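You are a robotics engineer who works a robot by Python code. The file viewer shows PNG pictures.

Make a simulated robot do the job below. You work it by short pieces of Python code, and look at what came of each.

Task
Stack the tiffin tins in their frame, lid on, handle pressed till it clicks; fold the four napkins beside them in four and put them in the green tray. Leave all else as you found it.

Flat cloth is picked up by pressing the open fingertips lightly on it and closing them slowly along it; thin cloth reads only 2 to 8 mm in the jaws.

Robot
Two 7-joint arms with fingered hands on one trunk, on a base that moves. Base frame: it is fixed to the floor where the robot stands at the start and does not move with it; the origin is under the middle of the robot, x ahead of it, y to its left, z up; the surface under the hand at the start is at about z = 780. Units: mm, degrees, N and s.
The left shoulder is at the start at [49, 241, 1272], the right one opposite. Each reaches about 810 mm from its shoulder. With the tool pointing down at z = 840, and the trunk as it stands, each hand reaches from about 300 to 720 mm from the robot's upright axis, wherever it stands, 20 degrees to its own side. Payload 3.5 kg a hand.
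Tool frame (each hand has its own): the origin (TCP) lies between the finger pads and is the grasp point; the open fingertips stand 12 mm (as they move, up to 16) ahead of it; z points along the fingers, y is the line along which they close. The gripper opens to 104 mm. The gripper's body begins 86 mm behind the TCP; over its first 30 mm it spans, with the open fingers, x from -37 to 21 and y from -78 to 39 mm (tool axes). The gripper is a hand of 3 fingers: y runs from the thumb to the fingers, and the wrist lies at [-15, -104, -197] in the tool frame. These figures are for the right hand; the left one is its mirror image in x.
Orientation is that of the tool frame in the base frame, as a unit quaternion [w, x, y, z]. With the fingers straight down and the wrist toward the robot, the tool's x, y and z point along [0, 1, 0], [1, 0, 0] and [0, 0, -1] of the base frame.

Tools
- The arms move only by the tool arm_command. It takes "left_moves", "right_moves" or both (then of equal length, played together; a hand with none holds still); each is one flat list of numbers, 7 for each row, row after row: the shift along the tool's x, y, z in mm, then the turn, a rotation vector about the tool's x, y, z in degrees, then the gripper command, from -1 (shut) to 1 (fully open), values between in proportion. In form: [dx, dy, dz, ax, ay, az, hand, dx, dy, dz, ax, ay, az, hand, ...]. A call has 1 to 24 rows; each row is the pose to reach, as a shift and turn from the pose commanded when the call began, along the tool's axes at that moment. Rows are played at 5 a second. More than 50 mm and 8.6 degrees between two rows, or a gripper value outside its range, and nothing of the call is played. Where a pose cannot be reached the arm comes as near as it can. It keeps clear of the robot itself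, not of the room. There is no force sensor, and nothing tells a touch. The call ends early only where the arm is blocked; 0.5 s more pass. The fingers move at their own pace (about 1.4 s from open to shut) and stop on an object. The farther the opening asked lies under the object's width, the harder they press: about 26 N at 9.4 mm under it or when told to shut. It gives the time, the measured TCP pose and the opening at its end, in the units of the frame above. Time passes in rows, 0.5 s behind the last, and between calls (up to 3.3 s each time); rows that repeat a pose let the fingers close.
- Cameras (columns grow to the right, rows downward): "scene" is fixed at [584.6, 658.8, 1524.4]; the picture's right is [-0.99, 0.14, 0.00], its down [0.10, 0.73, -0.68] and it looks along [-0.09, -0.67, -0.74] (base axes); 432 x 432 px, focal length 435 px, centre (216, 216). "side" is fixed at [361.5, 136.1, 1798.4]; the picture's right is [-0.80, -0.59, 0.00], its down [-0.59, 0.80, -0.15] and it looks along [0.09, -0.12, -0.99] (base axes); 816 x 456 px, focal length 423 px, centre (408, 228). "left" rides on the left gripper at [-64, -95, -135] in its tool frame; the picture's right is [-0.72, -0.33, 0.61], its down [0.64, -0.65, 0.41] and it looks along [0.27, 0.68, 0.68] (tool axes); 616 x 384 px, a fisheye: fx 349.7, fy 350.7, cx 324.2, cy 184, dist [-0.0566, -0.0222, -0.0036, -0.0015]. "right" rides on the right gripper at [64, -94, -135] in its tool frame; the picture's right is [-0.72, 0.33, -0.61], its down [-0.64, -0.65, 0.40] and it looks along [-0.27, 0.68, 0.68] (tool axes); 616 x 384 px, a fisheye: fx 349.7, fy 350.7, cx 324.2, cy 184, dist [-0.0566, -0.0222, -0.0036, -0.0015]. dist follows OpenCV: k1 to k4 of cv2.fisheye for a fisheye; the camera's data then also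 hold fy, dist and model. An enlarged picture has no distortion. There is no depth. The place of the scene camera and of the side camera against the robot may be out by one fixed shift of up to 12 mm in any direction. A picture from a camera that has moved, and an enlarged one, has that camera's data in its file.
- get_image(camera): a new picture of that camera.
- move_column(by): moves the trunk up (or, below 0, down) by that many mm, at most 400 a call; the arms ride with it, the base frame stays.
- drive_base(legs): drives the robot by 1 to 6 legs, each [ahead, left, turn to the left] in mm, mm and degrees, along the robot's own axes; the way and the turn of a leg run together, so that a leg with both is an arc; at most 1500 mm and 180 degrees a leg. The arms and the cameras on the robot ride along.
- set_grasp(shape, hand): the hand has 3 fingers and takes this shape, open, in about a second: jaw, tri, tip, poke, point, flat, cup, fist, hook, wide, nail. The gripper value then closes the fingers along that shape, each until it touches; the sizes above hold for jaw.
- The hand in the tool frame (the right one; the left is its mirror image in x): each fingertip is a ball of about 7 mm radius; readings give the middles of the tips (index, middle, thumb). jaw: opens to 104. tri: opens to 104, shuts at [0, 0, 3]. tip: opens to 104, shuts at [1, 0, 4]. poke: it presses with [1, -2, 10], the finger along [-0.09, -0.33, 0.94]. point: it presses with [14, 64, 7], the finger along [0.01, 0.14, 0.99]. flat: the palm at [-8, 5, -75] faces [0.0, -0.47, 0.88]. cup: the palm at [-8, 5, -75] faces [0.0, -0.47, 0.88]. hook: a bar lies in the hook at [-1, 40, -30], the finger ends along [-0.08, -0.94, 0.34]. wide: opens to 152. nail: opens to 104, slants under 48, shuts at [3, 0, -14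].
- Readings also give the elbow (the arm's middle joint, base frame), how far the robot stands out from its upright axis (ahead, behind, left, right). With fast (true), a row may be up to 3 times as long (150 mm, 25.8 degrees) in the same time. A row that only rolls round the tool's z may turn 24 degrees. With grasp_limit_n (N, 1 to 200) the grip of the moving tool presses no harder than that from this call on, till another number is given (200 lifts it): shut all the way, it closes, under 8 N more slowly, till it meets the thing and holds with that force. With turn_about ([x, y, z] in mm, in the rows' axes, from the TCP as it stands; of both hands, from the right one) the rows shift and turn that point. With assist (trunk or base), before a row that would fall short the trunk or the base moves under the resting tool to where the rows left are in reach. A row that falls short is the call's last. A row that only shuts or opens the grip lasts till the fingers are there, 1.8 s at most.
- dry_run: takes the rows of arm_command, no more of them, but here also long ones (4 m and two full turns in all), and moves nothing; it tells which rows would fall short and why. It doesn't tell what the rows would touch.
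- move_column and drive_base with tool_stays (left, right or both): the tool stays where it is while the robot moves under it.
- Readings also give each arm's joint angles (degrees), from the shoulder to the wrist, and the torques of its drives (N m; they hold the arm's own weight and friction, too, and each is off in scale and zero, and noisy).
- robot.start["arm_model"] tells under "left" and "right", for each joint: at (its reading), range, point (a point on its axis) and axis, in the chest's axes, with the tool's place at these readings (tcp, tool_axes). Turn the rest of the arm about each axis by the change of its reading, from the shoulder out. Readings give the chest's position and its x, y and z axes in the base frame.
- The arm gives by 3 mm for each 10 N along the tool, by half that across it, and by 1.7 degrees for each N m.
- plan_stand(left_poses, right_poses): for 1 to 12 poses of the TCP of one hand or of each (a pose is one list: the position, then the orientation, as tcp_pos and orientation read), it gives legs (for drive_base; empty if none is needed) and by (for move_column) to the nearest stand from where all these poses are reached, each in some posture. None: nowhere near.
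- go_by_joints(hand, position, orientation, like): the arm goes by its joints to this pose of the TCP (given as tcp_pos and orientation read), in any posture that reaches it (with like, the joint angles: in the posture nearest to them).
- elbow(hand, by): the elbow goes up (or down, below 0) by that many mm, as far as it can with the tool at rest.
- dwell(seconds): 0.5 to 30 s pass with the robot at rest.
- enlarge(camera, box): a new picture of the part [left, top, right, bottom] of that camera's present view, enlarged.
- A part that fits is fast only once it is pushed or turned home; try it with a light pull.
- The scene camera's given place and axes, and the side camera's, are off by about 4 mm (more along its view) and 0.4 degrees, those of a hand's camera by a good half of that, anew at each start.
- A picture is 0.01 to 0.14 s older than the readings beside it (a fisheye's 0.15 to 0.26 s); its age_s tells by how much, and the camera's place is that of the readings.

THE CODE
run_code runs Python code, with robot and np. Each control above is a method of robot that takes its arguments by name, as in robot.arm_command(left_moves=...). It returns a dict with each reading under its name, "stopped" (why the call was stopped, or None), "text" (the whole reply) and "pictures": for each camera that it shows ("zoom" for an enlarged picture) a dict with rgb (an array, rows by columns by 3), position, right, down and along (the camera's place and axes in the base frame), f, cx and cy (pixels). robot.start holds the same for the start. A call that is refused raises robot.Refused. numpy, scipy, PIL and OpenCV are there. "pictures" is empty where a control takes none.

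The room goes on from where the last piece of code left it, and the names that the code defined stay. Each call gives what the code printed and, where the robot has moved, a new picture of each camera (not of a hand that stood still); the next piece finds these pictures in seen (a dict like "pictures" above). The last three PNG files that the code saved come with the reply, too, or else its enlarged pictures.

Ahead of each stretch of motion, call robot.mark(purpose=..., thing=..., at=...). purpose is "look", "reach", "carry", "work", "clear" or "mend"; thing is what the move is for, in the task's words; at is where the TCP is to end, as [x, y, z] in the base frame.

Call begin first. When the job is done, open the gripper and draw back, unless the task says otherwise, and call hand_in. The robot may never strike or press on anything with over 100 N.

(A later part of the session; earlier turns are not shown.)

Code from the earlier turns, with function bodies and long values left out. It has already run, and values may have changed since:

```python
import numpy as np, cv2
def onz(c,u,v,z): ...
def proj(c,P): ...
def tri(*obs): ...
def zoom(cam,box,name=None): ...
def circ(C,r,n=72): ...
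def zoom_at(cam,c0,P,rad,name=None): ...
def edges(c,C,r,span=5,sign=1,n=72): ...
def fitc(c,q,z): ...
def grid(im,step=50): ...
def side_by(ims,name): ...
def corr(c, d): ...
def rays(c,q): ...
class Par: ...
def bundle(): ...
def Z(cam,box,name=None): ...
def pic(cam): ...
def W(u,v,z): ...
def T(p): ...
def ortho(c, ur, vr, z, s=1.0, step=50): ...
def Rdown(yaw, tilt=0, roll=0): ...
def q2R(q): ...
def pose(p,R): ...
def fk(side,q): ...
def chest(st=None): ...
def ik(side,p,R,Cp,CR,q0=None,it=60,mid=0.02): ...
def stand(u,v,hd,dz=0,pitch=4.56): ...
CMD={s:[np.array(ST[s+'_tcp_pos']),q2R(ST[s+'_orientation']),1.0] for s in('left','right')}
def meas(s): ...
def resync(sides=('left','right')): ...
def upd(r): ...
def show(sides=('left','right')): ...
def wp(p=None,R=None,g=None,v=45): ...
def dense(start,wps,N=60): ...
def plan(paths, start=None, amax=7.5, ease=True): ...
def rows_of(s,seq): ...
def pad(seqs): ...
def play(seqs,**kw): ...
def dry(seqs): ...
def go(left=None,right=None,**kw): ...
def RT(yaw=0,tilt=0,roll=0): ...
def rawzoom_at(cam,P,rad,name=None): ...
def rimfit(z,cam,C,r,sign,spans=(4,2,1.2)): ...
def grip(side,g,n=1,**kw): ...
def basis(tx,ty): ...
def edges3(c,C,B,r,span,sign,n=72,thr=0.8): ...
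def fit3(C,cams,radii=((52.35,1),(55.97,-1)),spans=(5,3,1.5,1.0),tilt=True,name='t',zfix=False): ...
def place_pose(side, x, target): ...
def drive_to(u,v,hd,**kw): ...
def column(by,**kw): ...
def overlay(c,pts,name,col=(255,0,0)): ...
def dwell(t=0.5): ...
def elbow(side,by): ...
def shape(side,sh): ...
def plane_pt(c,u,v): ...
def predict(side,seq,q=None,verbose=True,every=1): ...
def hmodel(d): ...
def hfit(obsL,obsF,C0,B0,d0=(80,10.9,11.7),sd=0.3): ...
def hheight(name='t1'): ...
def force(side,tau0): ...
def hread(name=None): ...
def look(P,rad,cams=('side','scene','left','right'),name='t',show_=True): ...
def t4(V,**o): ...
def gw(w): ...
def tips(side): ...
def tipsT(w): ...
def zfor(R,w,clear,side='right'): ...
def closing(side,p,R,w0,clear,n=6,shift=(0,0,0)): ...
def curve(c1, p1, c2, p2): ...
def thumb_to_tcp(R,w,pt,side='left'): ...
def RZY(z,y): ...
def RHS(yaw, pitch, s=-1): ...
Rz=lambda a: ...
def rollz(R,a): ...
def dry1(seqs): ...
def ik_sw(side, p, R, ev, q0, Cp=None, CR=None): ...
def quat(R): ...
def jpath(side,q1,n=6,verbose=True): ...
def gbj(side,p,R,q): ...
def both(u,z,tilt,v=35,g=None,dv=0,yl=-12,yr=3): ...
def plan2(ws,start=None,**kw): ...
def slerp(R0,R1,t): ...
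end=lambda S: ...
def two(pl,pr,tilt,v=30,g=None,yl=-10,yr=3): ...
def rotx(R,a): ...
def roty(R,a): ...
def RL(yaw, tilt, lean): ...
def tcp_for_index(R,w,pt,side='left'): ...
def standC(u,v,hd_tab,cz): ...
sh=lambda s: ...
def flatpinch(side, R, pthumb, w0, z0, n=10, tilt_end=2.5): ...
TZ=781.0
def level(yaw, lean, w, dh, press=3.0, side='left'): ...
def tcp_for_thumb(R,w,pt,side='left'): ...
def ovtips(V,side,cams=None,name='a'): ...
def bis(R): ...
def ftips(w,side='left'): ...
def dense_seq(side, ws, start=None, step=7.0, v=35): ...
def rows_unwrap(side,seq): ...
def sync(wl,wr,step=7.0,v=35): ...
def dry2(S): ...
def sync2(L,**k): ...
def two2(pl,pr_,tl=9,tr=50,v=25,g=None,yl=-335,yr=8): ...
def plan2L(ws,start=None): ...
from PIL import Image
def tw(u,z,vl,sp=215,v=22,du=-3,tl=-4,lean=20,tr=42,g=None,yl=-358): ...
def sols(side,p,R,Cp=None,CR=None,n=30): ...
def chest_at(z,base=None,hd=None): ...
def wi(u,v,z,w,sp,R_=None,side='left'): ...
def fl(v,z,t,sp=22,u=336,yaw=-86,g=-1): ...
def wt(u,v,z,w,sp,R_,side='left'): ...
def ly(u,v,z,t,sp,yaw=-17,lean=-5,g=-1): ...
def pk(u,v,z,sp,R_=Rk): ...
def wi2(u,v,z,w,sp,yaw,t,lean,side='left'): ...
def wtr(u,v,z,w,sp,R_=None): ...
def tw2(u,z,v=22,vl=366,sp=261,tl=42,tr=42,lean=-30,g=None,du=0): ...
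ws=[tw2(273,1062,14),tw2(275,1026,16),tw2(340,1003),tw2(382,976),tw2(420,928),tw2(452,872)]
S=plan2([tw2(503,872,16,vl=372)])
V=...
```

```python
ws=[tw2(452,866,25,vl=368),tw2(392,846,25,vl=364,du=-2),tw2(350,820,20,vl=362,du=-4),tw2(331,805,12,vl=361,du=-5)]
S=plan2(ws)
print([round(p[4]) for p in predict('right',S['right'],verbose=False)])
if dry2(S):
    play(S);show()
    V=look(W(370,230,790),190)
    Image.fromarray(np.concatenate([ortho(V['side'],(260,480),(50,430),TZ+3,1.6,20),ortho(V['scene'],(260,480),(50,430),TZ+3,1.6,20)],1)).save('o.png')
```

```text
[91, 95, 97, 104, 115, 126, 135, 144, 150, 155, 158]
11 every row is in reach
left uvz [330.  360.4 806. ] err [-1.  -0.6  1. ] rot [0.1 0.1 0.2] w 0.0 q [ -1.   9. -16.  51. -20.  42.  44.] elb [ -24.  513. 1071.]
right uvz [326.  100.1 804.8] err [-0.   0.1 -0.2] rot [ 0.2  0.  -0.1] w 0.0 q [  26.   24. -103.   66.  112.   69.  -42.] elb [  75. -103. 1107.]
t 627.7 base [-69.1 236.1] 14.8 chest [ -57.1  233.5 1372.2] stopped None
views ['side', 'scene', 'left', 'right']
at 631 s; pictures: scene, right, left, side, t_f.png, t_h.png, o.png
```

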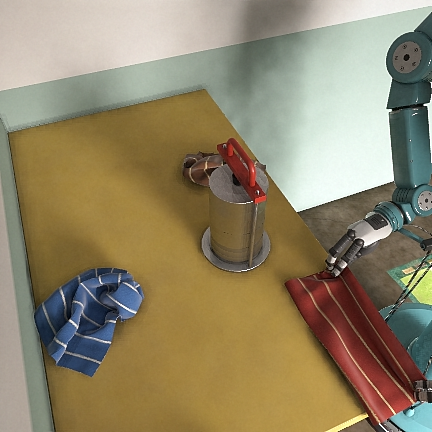

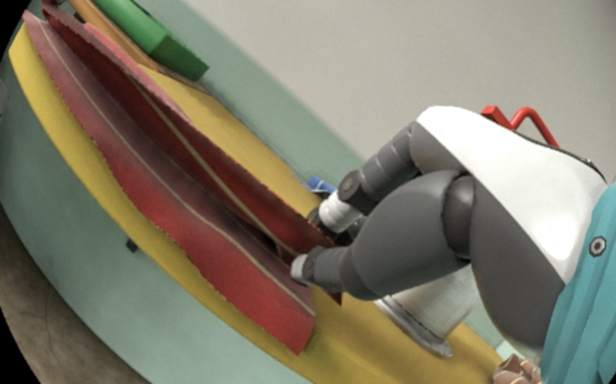

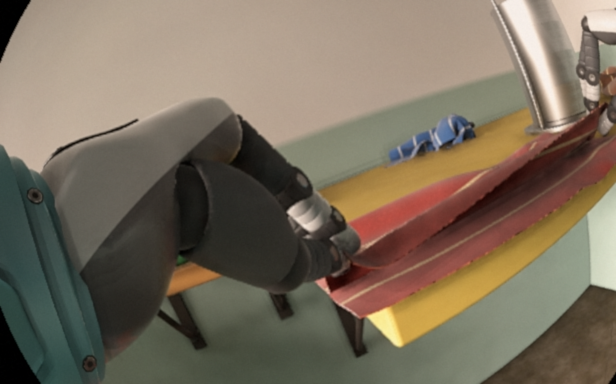

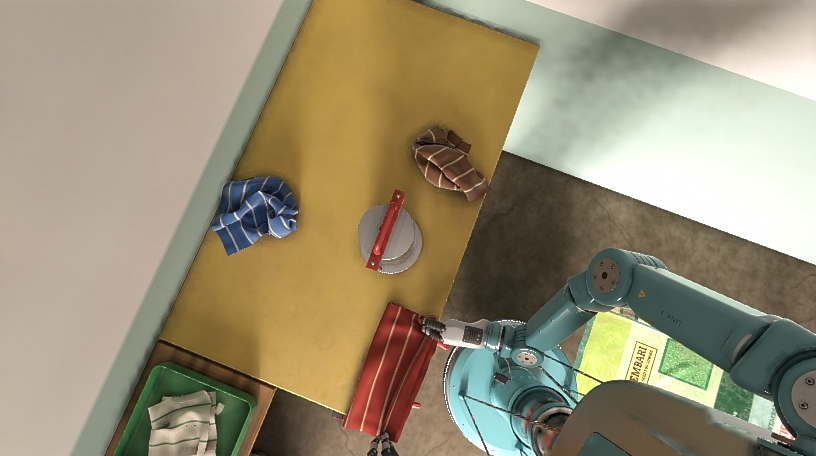

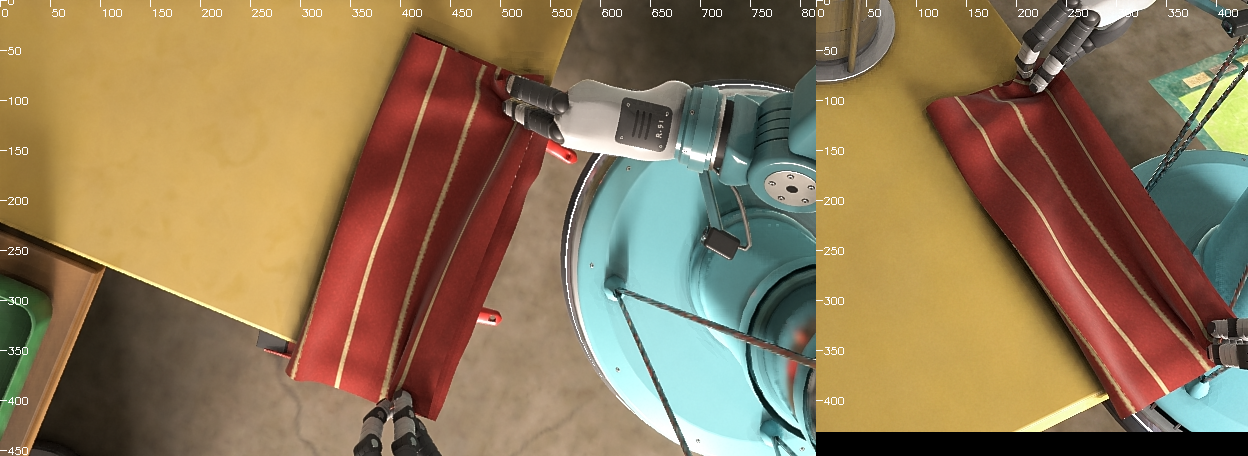

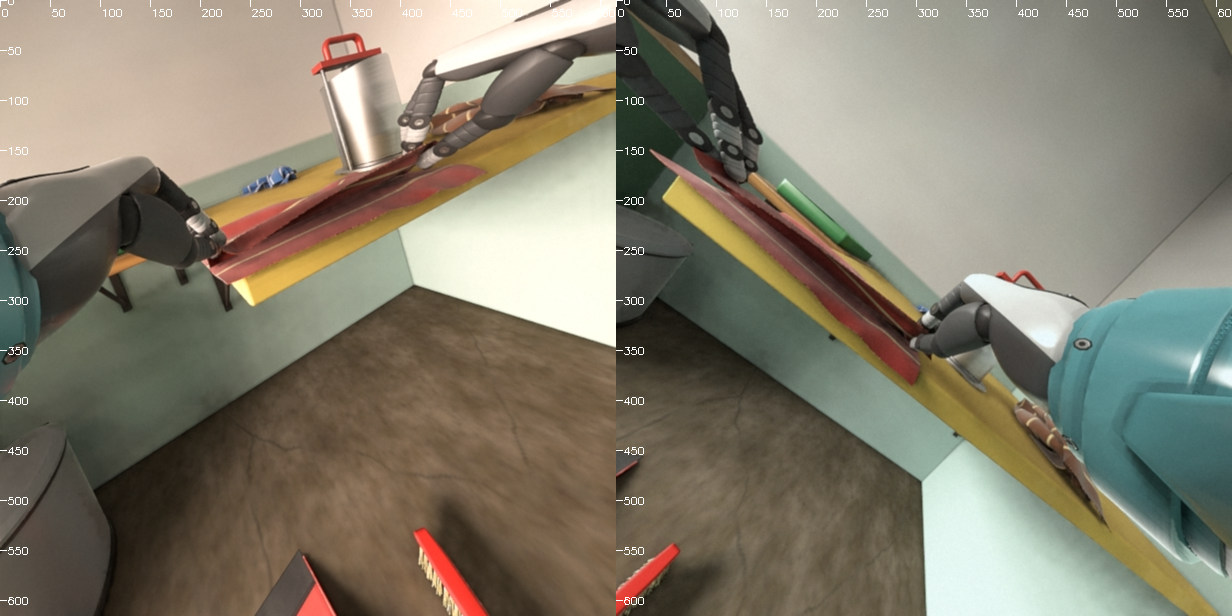

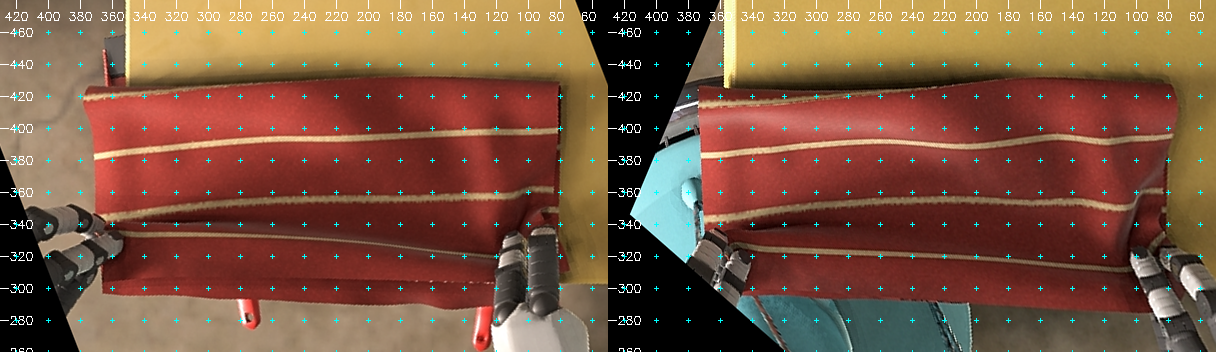

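```python
RLf=RL(-6,42,-30);Rr=RT(8,42)
ws=[(wp(W(328,362,808),RLf,gw(20),7),wp(W(323,100,807),Rr,gw(20),7)),
    (wp(W(296,372,826),RLf,gw(26),18),wp(W(290,97,828),Rr,gw(26),18)),
    (wp(W(300,410,890),RL(-45,44,-14),gw(40),40),wp(W(255,50,930),Rr,gw(30),45)),
    (wp(W(345,430,945),RT(-84,46),gw(50),40),wp(W(240,0,1025),Rr,gw(30),45))]
S=plan2(ws)
print([round(p[4]) for p in predict('right',S['right'],verbose=False)])
if dry2(S):
    robot.mark(purpose='clear',thing='red napkin',at=list(map(float,S['left'][-1][0])))
    play(S);column(-125);show()
    V=look(W(370,230,790),190)
    Image.fromarray(np.concatenate([ortho(V['side'],(260,480),(50,430),TZ+3,1.6,20),ortho(V['scene'],(260,480),(50,430),TZ+3,1.6,20)],1)).save('o.png')
```

```text
[158, 164, 174, 184, 189, 190, 188, 188, 187, 187, 186, 187, 187]
13 every row is in reach
left uvz [343.3 429.6 821.4] err [0. 0. 0.] rot [0. 0. 0.] w 48.8 q [ 29.  42. -47.  60. -34.  73.  61.] elb [ 101.  659. 1035.]
right uvz [239.8  -0.2 900.2] err [0. 0. 0.] rot [0. 0. 0.] w 31.5 q [  2.  70. -74. 135. 105.  68. -68.] elb [ -18. -281. 1116.]
t 636.3 base [-69.2 236.1] 14.8 chest [ -34.7  233.2 1247.9] stopped None
views ['side', 'scene', 'left', 'right']
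at 636 s; pictures: scene, right, left, side, t_f.png, t_h.png, o.png
```

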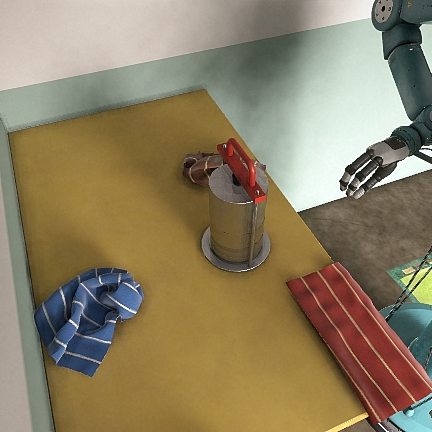

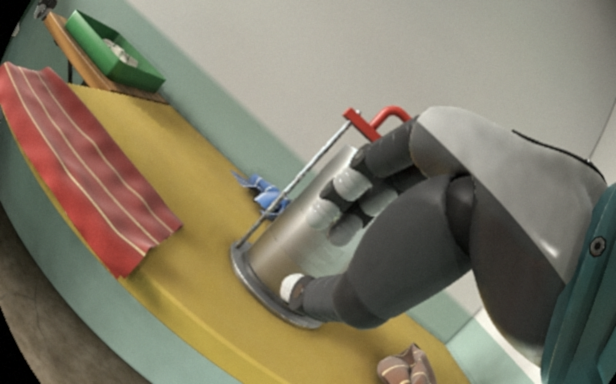

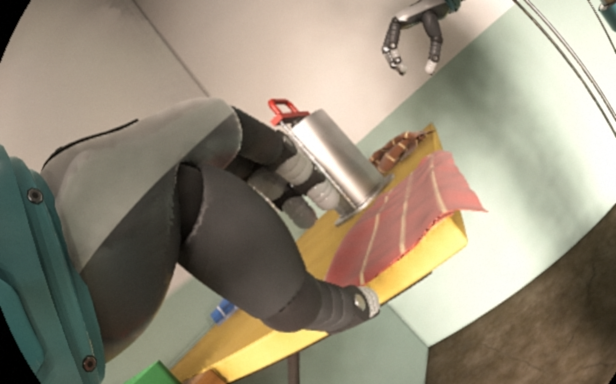

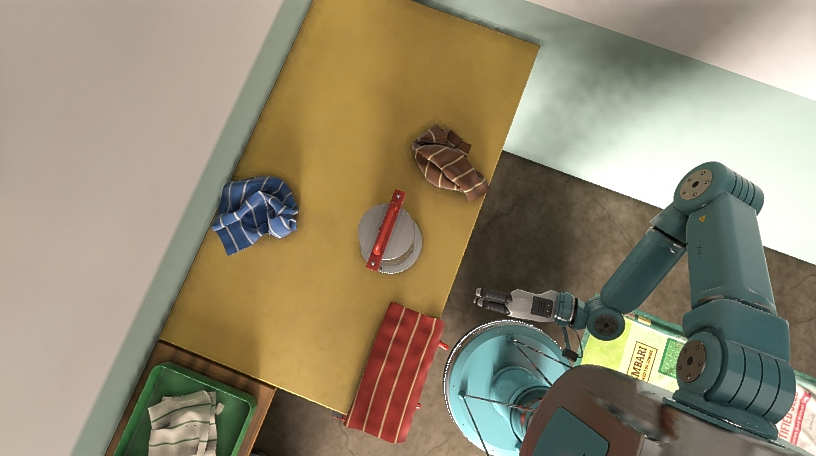

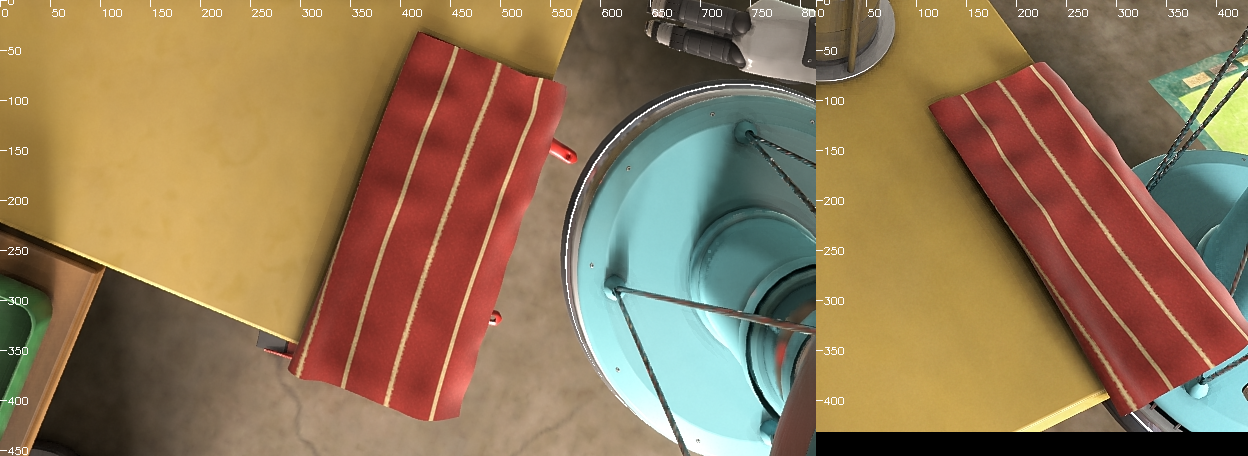

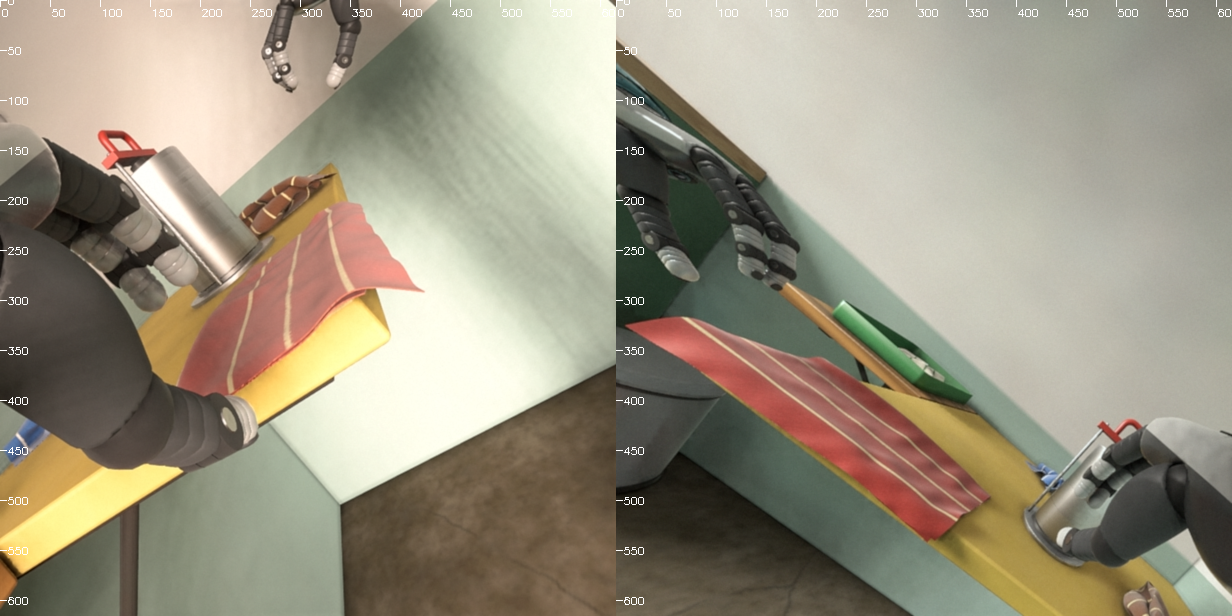

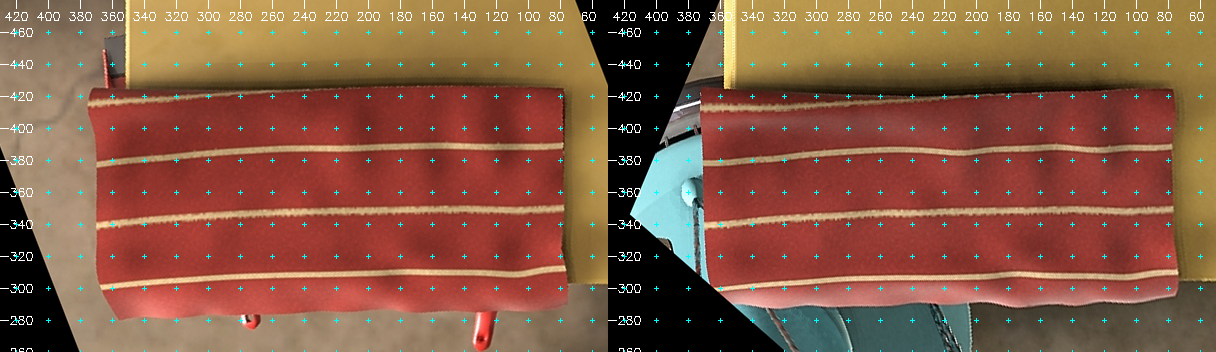

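```python
R=RT(-86,50);U2=352
pf=tcp_for_thumb(R,0,W(U2,360,778.5));tt=T(pf+ftips(0)@R.T);print(tt.round(1))
P1_=plan({'left':[wt(U2,400,762,44,25,R),wt(U2,372,760,36,15,R),wt(U2,362,771,22,8,R)]})
P1_['left']+=[(tcp_for_thumb(R,w,W(U2,360.3,z)),R,gw(w)) for w,z in[(13,776),(6,778.5),(0,778.5),(0,778.5)]]
print([T(p+ftips((g+1)*52)@R_.T)[[2,0]].round().tolist() for p,R_,g in P1_['left']])
def fl(v,z,t,sp=24,u=None,yaw=-86,g=-1): return wp(W(U2 if u is None else u,v,z),RT(yaw,t),g,sp)
for te in(-20,-14,-8):
    A=[fl(352,806,47,10),fl(326,842,40),fl(282,876,28),fl(226,890,16),fl(166,872,4),fl(122,834,te*0.5),fl(101,803,te,12)]
    Rel=[wt(U2,106,802,18,6,RT(-87,te*0.7)),wt(U2+2,80,799,20,10,RT(-88,te*0.4))]
    S=plan({'left':A+Rel},start={'left':P1_['left'][-1]});print(te,end=' ');dry2({'left':P1_['left']+S['left']})
```

```text
[[346.8 349.  789.2]
 [363.7 350.5 789.5]
 [352.  360.  778.5]]
[[[344.0, 442.0, 786.0], [343.0, 397.0, 833.0]], [[349.0, 425.0, 772.0], [347.0, 382.0, 819.0]], [[352.0, 405.0, 763.0], [349.0, 365.0, 808.0]], [[352.0, 390.0, 760.0], [349.0, 352.0, 803.0]], [[352.0, 376.0, 759.0], [348.0, 341.0, 799.0]], [[352.0, 366.0, 766.0], [348.0, 337.0, 798.0]], [[352.0, 362.0, 771.0], [348.0, 337.0, 799.0]], [[352.0, 360.0, 776.0], [347.0, 341.0, 797.0]], [[352.0, 360.0, 778.0], [347.0, 345.0, 794.0]], [[352.0, 360.0, 778.0], [347.0, 349.0, 789.0]], [[352.0, 360.0, 778.0], [347.0, 349.0, 789.0]]]
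-20 34 every row is in reach
-14 34 every row is in reach
-8 34 every row is in reach
at 636 s; pictures: scene, side
```

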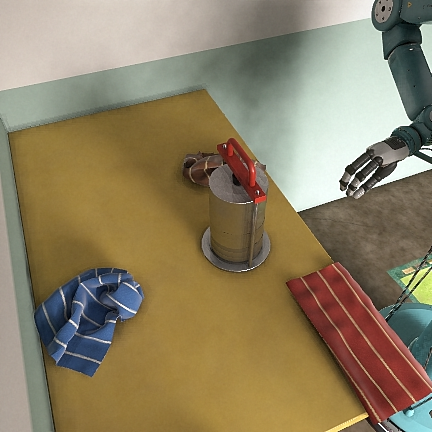

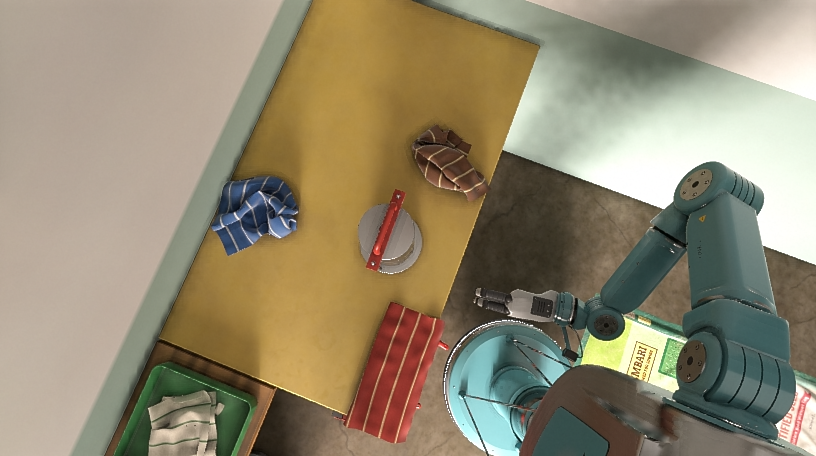

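```python
robot.mark(purpose='reach',thing='red napkin',at=list(map(float,pf)))
play(P1_,grasp_limit_n=12);print(tips('left').round(1))
Vp=look(W(352,355,785),60,cams=('left','side'),name='p')
```

```text
[[347.9 349.6 787.4]
 [364.6 350.5 787.6]
 [352.1 366.4 770. ]]
views ['left', 'side']
at 639 s; pictures: scene, left, side, p_f.png, p_h.png
```

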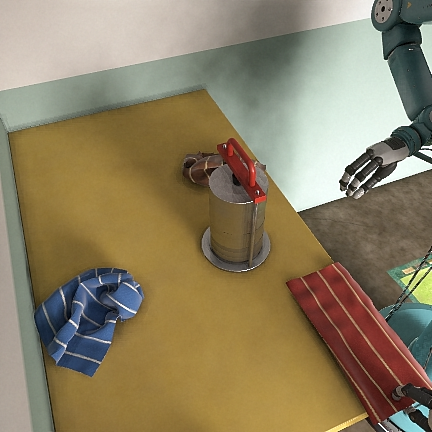

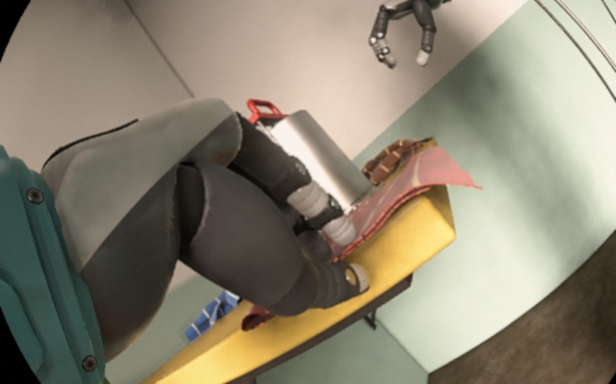

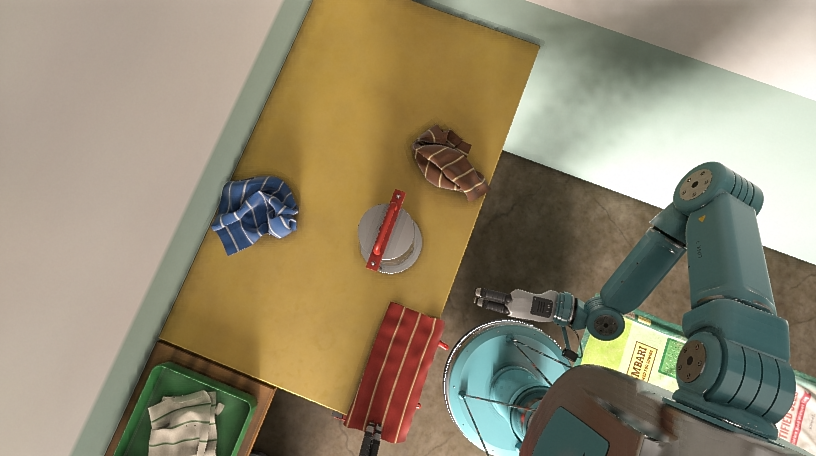

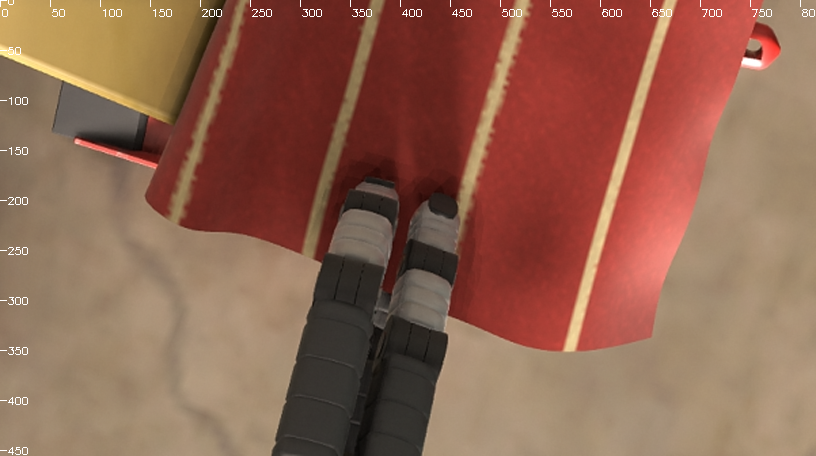

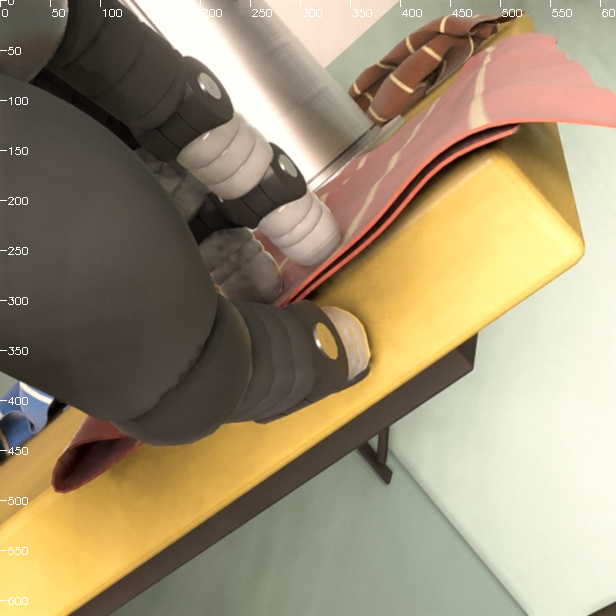

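```python
show()
p,R_,g=CMD['left'];y=R_[:,1]
play({'left':[(p+y*2,R_,-1),(p+y*4,R_,-1),(p+y*4,R_,-1)]},grasp_limit_n=12);show();print(tips('left').round(1))
Vp=look(W(352,355,785),60,cams=('left',),name='p')
```

```text
left uvz [352.8 356.9 787.1] err [ 0.6 -0.6  0.5] rot [ 0.2 -0.3  0.1] w 4.2 q [ 33.  27. -49.  44. -36.  77.  55.] elb [ 134.  592. 1008.]
right uvz [240.1  -0.1 900.1] err [ 0.2  0.  -0.1] rot [0.  0.2 0. ] w 31.5 q [  2.  70. -74. 135. 105.  68. -68.] elb [ -18. -281. 1116.]
t 639.0 base [-69.1 236.1] 14.8 chest [ -34.5  233.2 1247.8] stopped None
left uvz [353.1 354.8 789.6] err [ 0.7 -0.1 -0. ] rot [ 0.2 -0.3  0.1] w 1.2 q [ 33.  28. -49.  45. -36.  76.  55.] elb [ 132.  594. 1009.]
right uvz [240.1  -0.  900. ] err [ 0.2  0.1 -0.2] rot [0.  0.2 0. ] w 31.5 q [  2.  70. -74. 135. 105.  68. -68.] elb [ -18. -281. 1116.]
t 640.0 base [-69.1 236.1] 14.8 chest [ -34.3  233.4 1247.7] stopped None
[[346.8 351.5 788.2]
 [364.5 351.2 788.8]
 [352.4 361.7 775.7]]
views ['left']
at 640 s; pictures: scene, left, side, p_h.png
```

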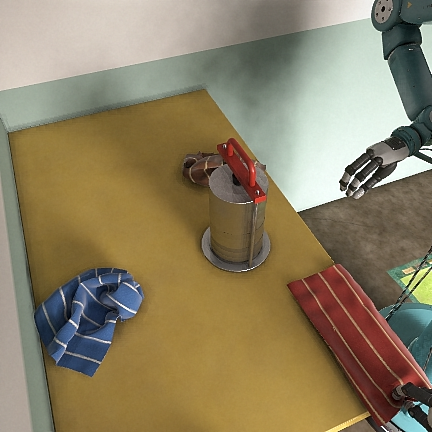

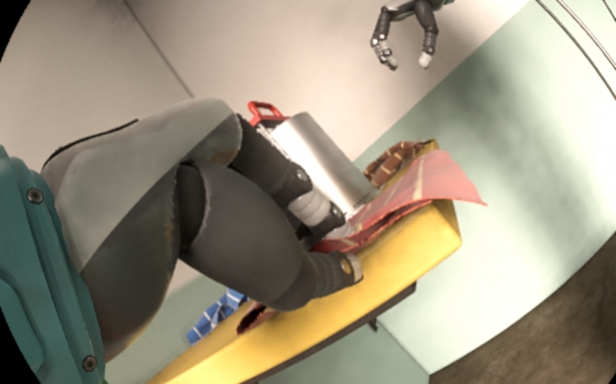

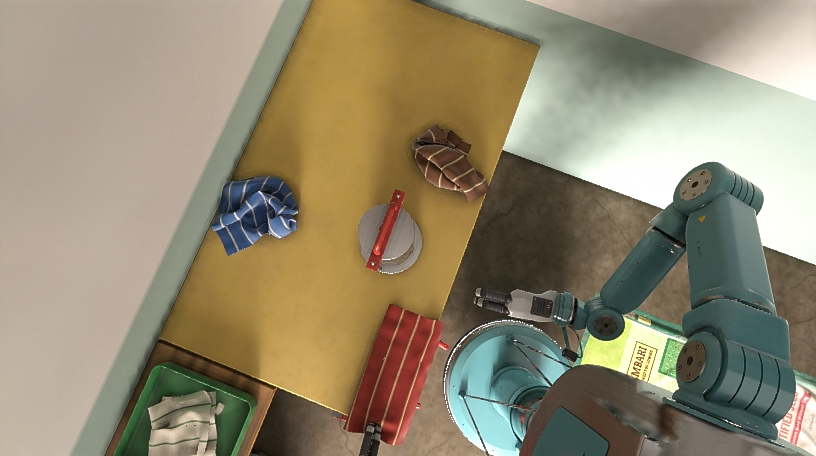

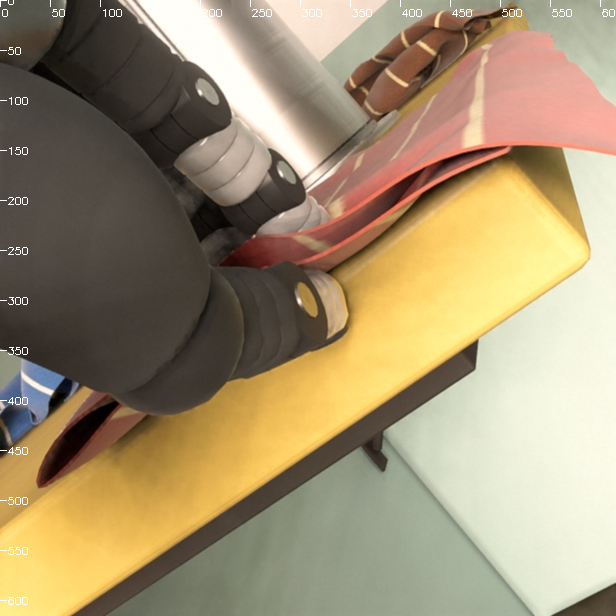

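```python
te=-20
A=[fl(350,810,47,10),fl(326,842,40),fl(284,874,28),fl(230,887,16),fl(172,870,4),fl(130,834,te*0.5),fl(109,803,te,12)]
S=plan({'left':A})
if dry2(S):
    robot.mark(purpose='work',thing='red napkin',at=list(map(float,S['left'][-1][0])))
    play(S);show()
    V=look(W(352,155,800),120)
    Image.fromarray(np.concatenate([ortho(V['side'],(260,460),(50,270),TZ+8,2.4,20),ortho(V['scene'],(260,460),(50,270),TZ+8,2.4,20)],1)).save('o.png')
```

```text
18 every row is in reach
left uvz [351.8 108.9 802.5] err [-0.2 -0.1 -0.5] rot [ 0.1 -0.3 -0.1] w 0.0 q [  67.  -13.  -94.   50. -108.   59.  159.] elb [ 239.  376. 1108.]
right uvz [240.2   0.  899.9] err [ 0.4  0.2 -0.3] rot [-0.1  0.2 -0. ] w 31.5 q [  2.  70. -74. 135. 105.  68. -68.] elb [ -18. -281. 1116.]
t 644.2 base [-69.1 236.1] 14.8 chest [ -34.1  233.5 1247.3] stopped None
views ['side', 'scene', 'left', 'right']
at 644 s; pictures: scene, left, side, t_f.png, t_h.png, o.png
```

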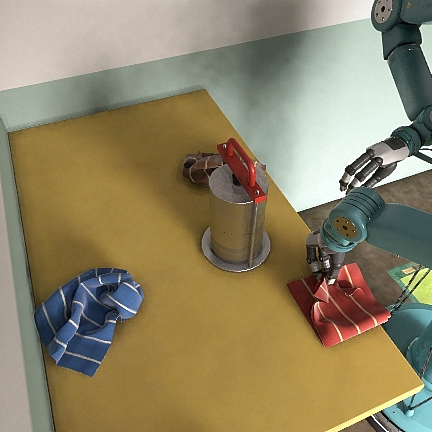

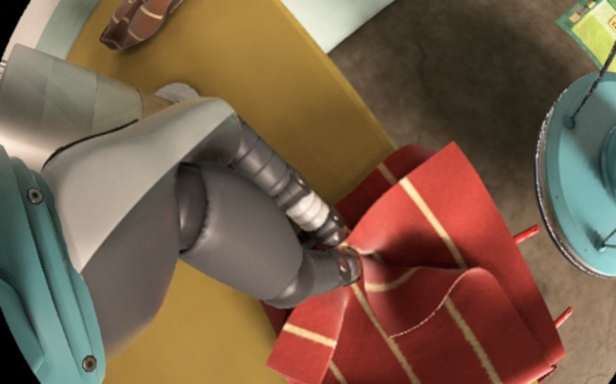

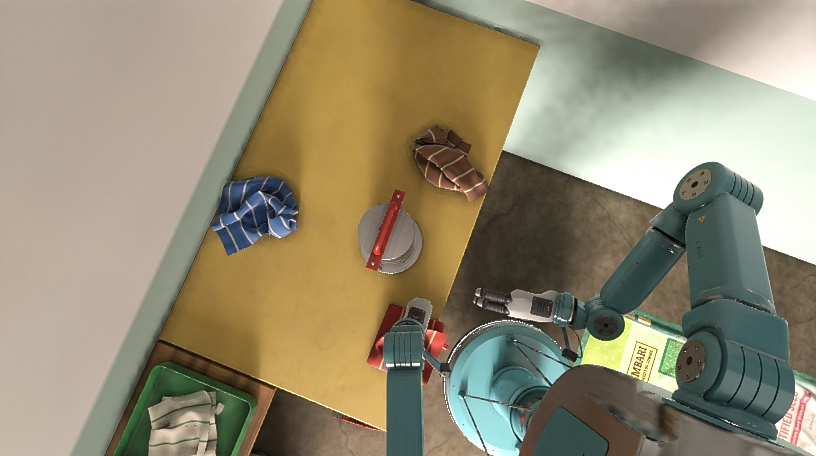

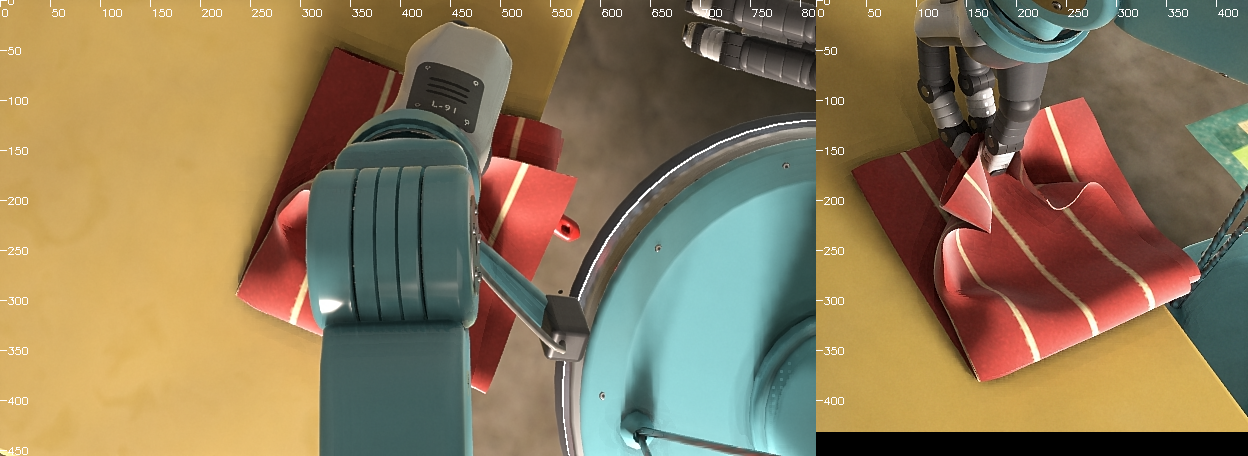

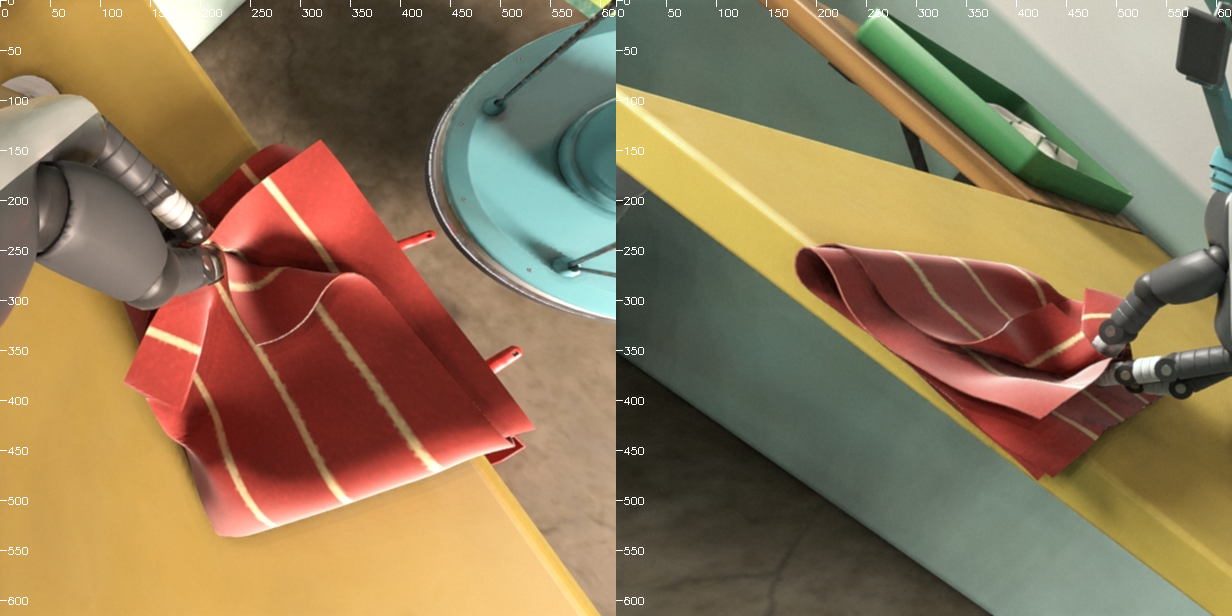

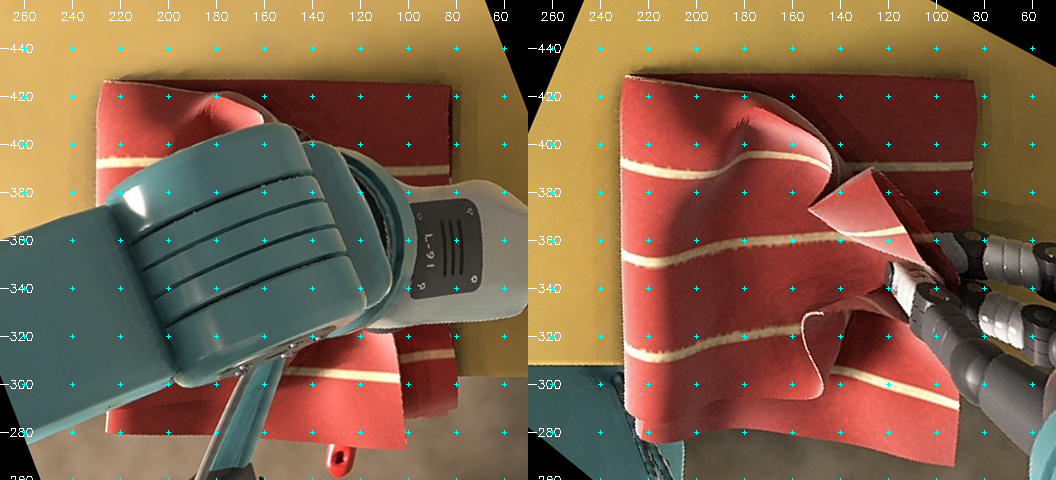

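```python
S=plan({'left':[wt(U2,114,802,18,6,RT(-87,-14)),wt(U2+2,84,798,20,10,RT(-88,-8)),wt(U2-6,90,870,24,30,RT(-80,8))]})
if dry2(S):
    robot.mark(purpose='clear',thing='red napkin',at=list(map(float,S['left'][-1][0])))
    play(S);show()
    V=look(W(352,155,800),120)
    Image.fromarray(np.concatenate([ortho(V['side'],(260,460),(50,270),TZ+8,2.4,20),ortho(V['scene'],(260,460),(50,270),TZ+8,2.4,20)],1)).save('o.png')
```

```text
10 every row is in reach
left uvz [350.   70.3 874.9] err [ 0.6 -0.6 -0.9] rot [ 0.2 -0.4 -0. ] w 22.4 q [  64.    4.  -85.   79. -117.   42.  173.] elb [ 246.  463. 1089.]
right uvz [240.2  -0.3 899.9] err [ 0.4 -0.1 -0.3] rot [-0.1  0.2 -0. ] w 31.5 q [  2.  70. -74. 135. 105.  68. -68.] elb [ -18. -281. 1116.]
t 646.7 base [-69.1 236.1] 14.8 chest [ -34.1  233.2 1247.3] stopped None
views ['side', 'scene', 'left', 'right']
at 647 s; pictures: scene, left, side, t_f.png, t_h.png, o.png
```

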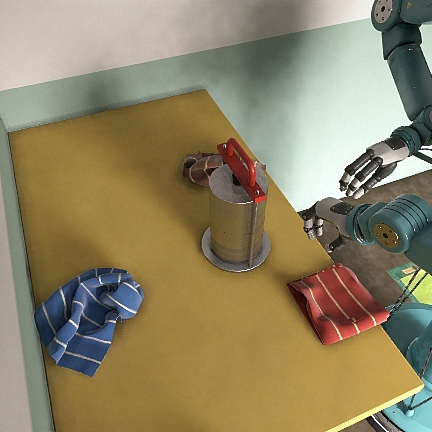

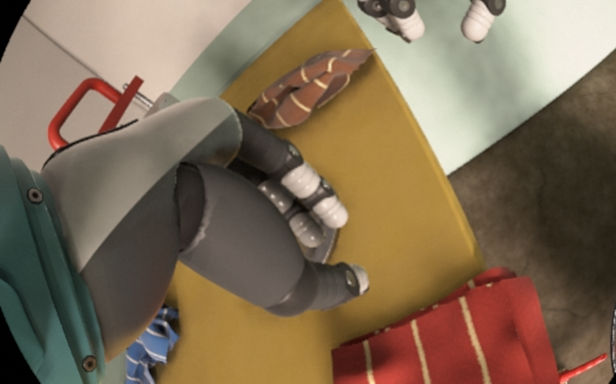

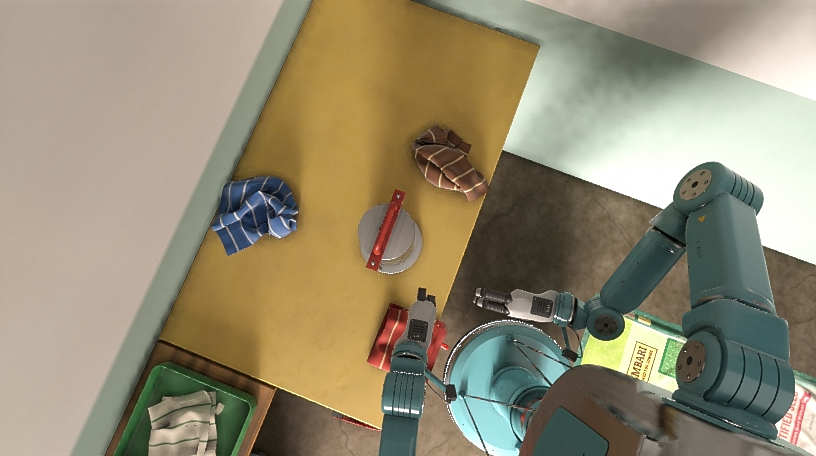

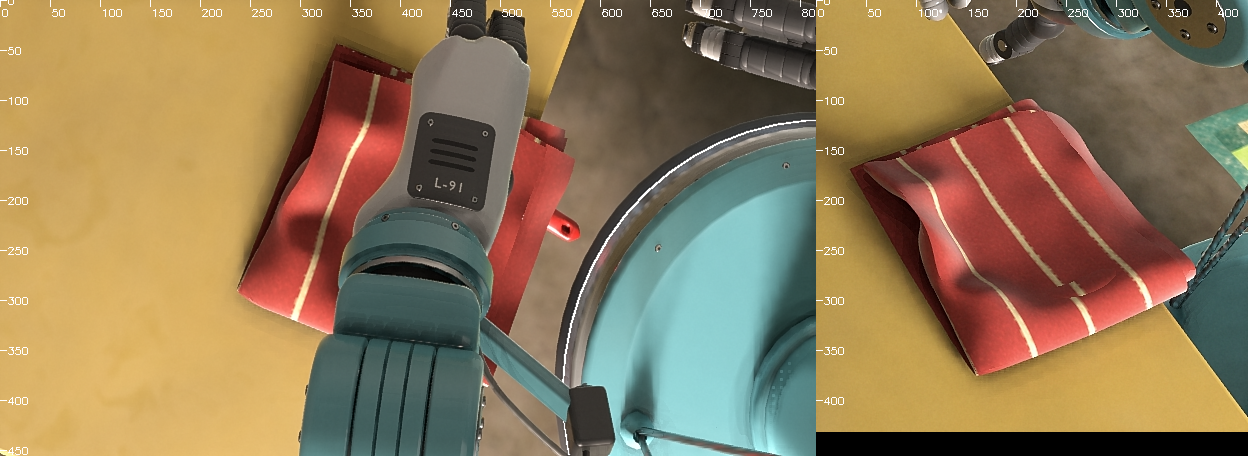

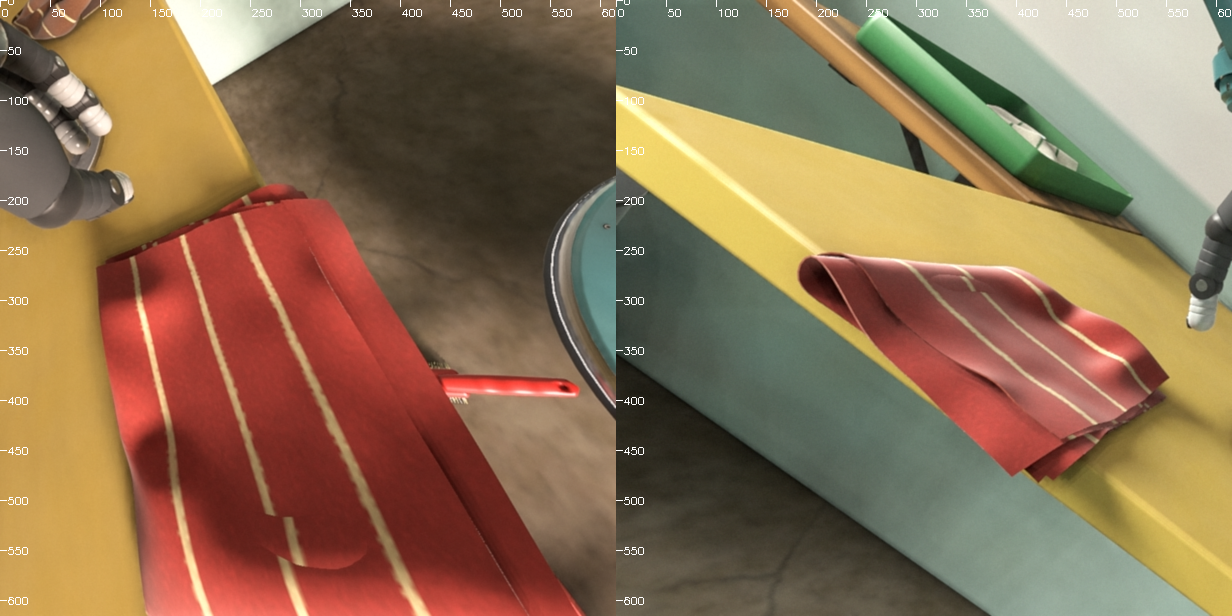

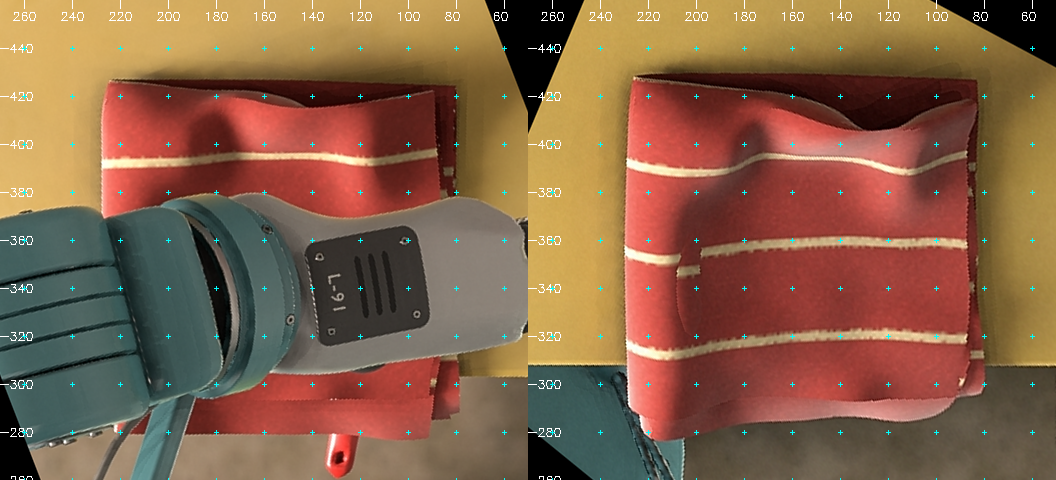

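```python
Rg=RT(-22,66)
def pickup_rows(vm,drag,start=None):
    pf=tcp_for_thumb(Rg,0,W(294.5,vm,777.5));tt=T(pf+ftips(0)@Rg.T);iu,iv=tt[0,:2]
    S=plan({'left':[wp(W(290,vm-35,880),RT(-52,35),gw(50),45),wt(240,vm+24,775,62,40,RT(-26,58)),wt(268,vm+8,741,56,22,Rg),wi(iu+drag,iv,800,46,16,Rg),wi(iu+drag,iv,787,38,6,Rg),wi(iu+1,iv,787,32,6,Rg)]},start=start)
    for w,z in[(22,788.5),(13,790),(6,791),(0,791.5),(0,791.5)]:
        S['left'].append((tcp_for_index(Rg,w,W(iu,iv,z),'left'),Rg,gw(w)))
    return S,pf
S,pf=pickup_rows(154,14)
print([T(p+ftips((g+1)*52)@R_.T)[[2,0]].round().tolist() for p,R_,g in S['left']][8:])
if dry2(S):
    robot.mark(purpose='reach',thing='red napkin',at=list(map(float,pf)))
    play(S,grasp_limit_n=12);show();print(tips('left').round())
    V=look(W(310,155,780),100)
```

```text
[[[242.0, 174.0, 807.0], [280.0, 143.0, 865.0]], [[240.0, 178.0, 783.0], [276.0, 153.0, 846.0]], [[246.0, 173.0, 761.0], [278.0, 152.0, 827.0]], [[259.0, 164.0, 744.0], [287.0, 147.0, 810.0]], [[278.0, 162.0, 742.0], [302.0, 145.0, 804.0]], [[292.0, 161.0, 744.0], [313.0, 146.0, 798.0]], [[294.0, 160.0, 740.0], [313.0, 146.0, 790.0]], [[292.0, 159.0, 741.0], [309.0, 146.0, 786.0]], [[286.0, 159.0, 743.0], [303.0, 146.0, 786.0]], [[284.0, 159.0, 744.0], [300.0, 146.0, 787.0]], [[286.0, 157.0, 755.0], [299.0, 146.0, 788.0]], [[290.0, 156.0, 765.0], [299.0, 146.0, 790.0]], [[292.0, 155.0, 772.0], [299.0, 146.0, 791.0]], [[295.0, 154.0, 778.0], [299.0, 146.0, 791.0]], [[295.0, 154.0, 778.0], [299.0, 146.0, 791.0]]]
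23 every row is in reach
left uvz [294.  153.5 786.3] err [-1.1 -0.3 -0.4] rot [ 0.1 -0.4 -0.1] w 0.0 q [   6.    0.  -65.   58. -131.  -61.  139.] elb [ -0. 450. 943.]
right uvz [239.9  -0.1 900.1] err [ 0.   0.1 -0.1] rot [-0.1  0.2 -0. ] w 31.5 q [  2.  70. -74. 135. 105.  68. -68.] elb [ -18. -281. 1116.]
t 651.8 base [-69.2 236.1] 14.8 chest [ -34.5  233.4 1247. ] stopped None
[[297. 144. 788.]
 [305. 161. 790.]
 [293. 153. 771.]]
views ['side', 'scene', 'left', 'right']
at 653 s; pictures: scene, left, side, t_f.png, t_h.png
```

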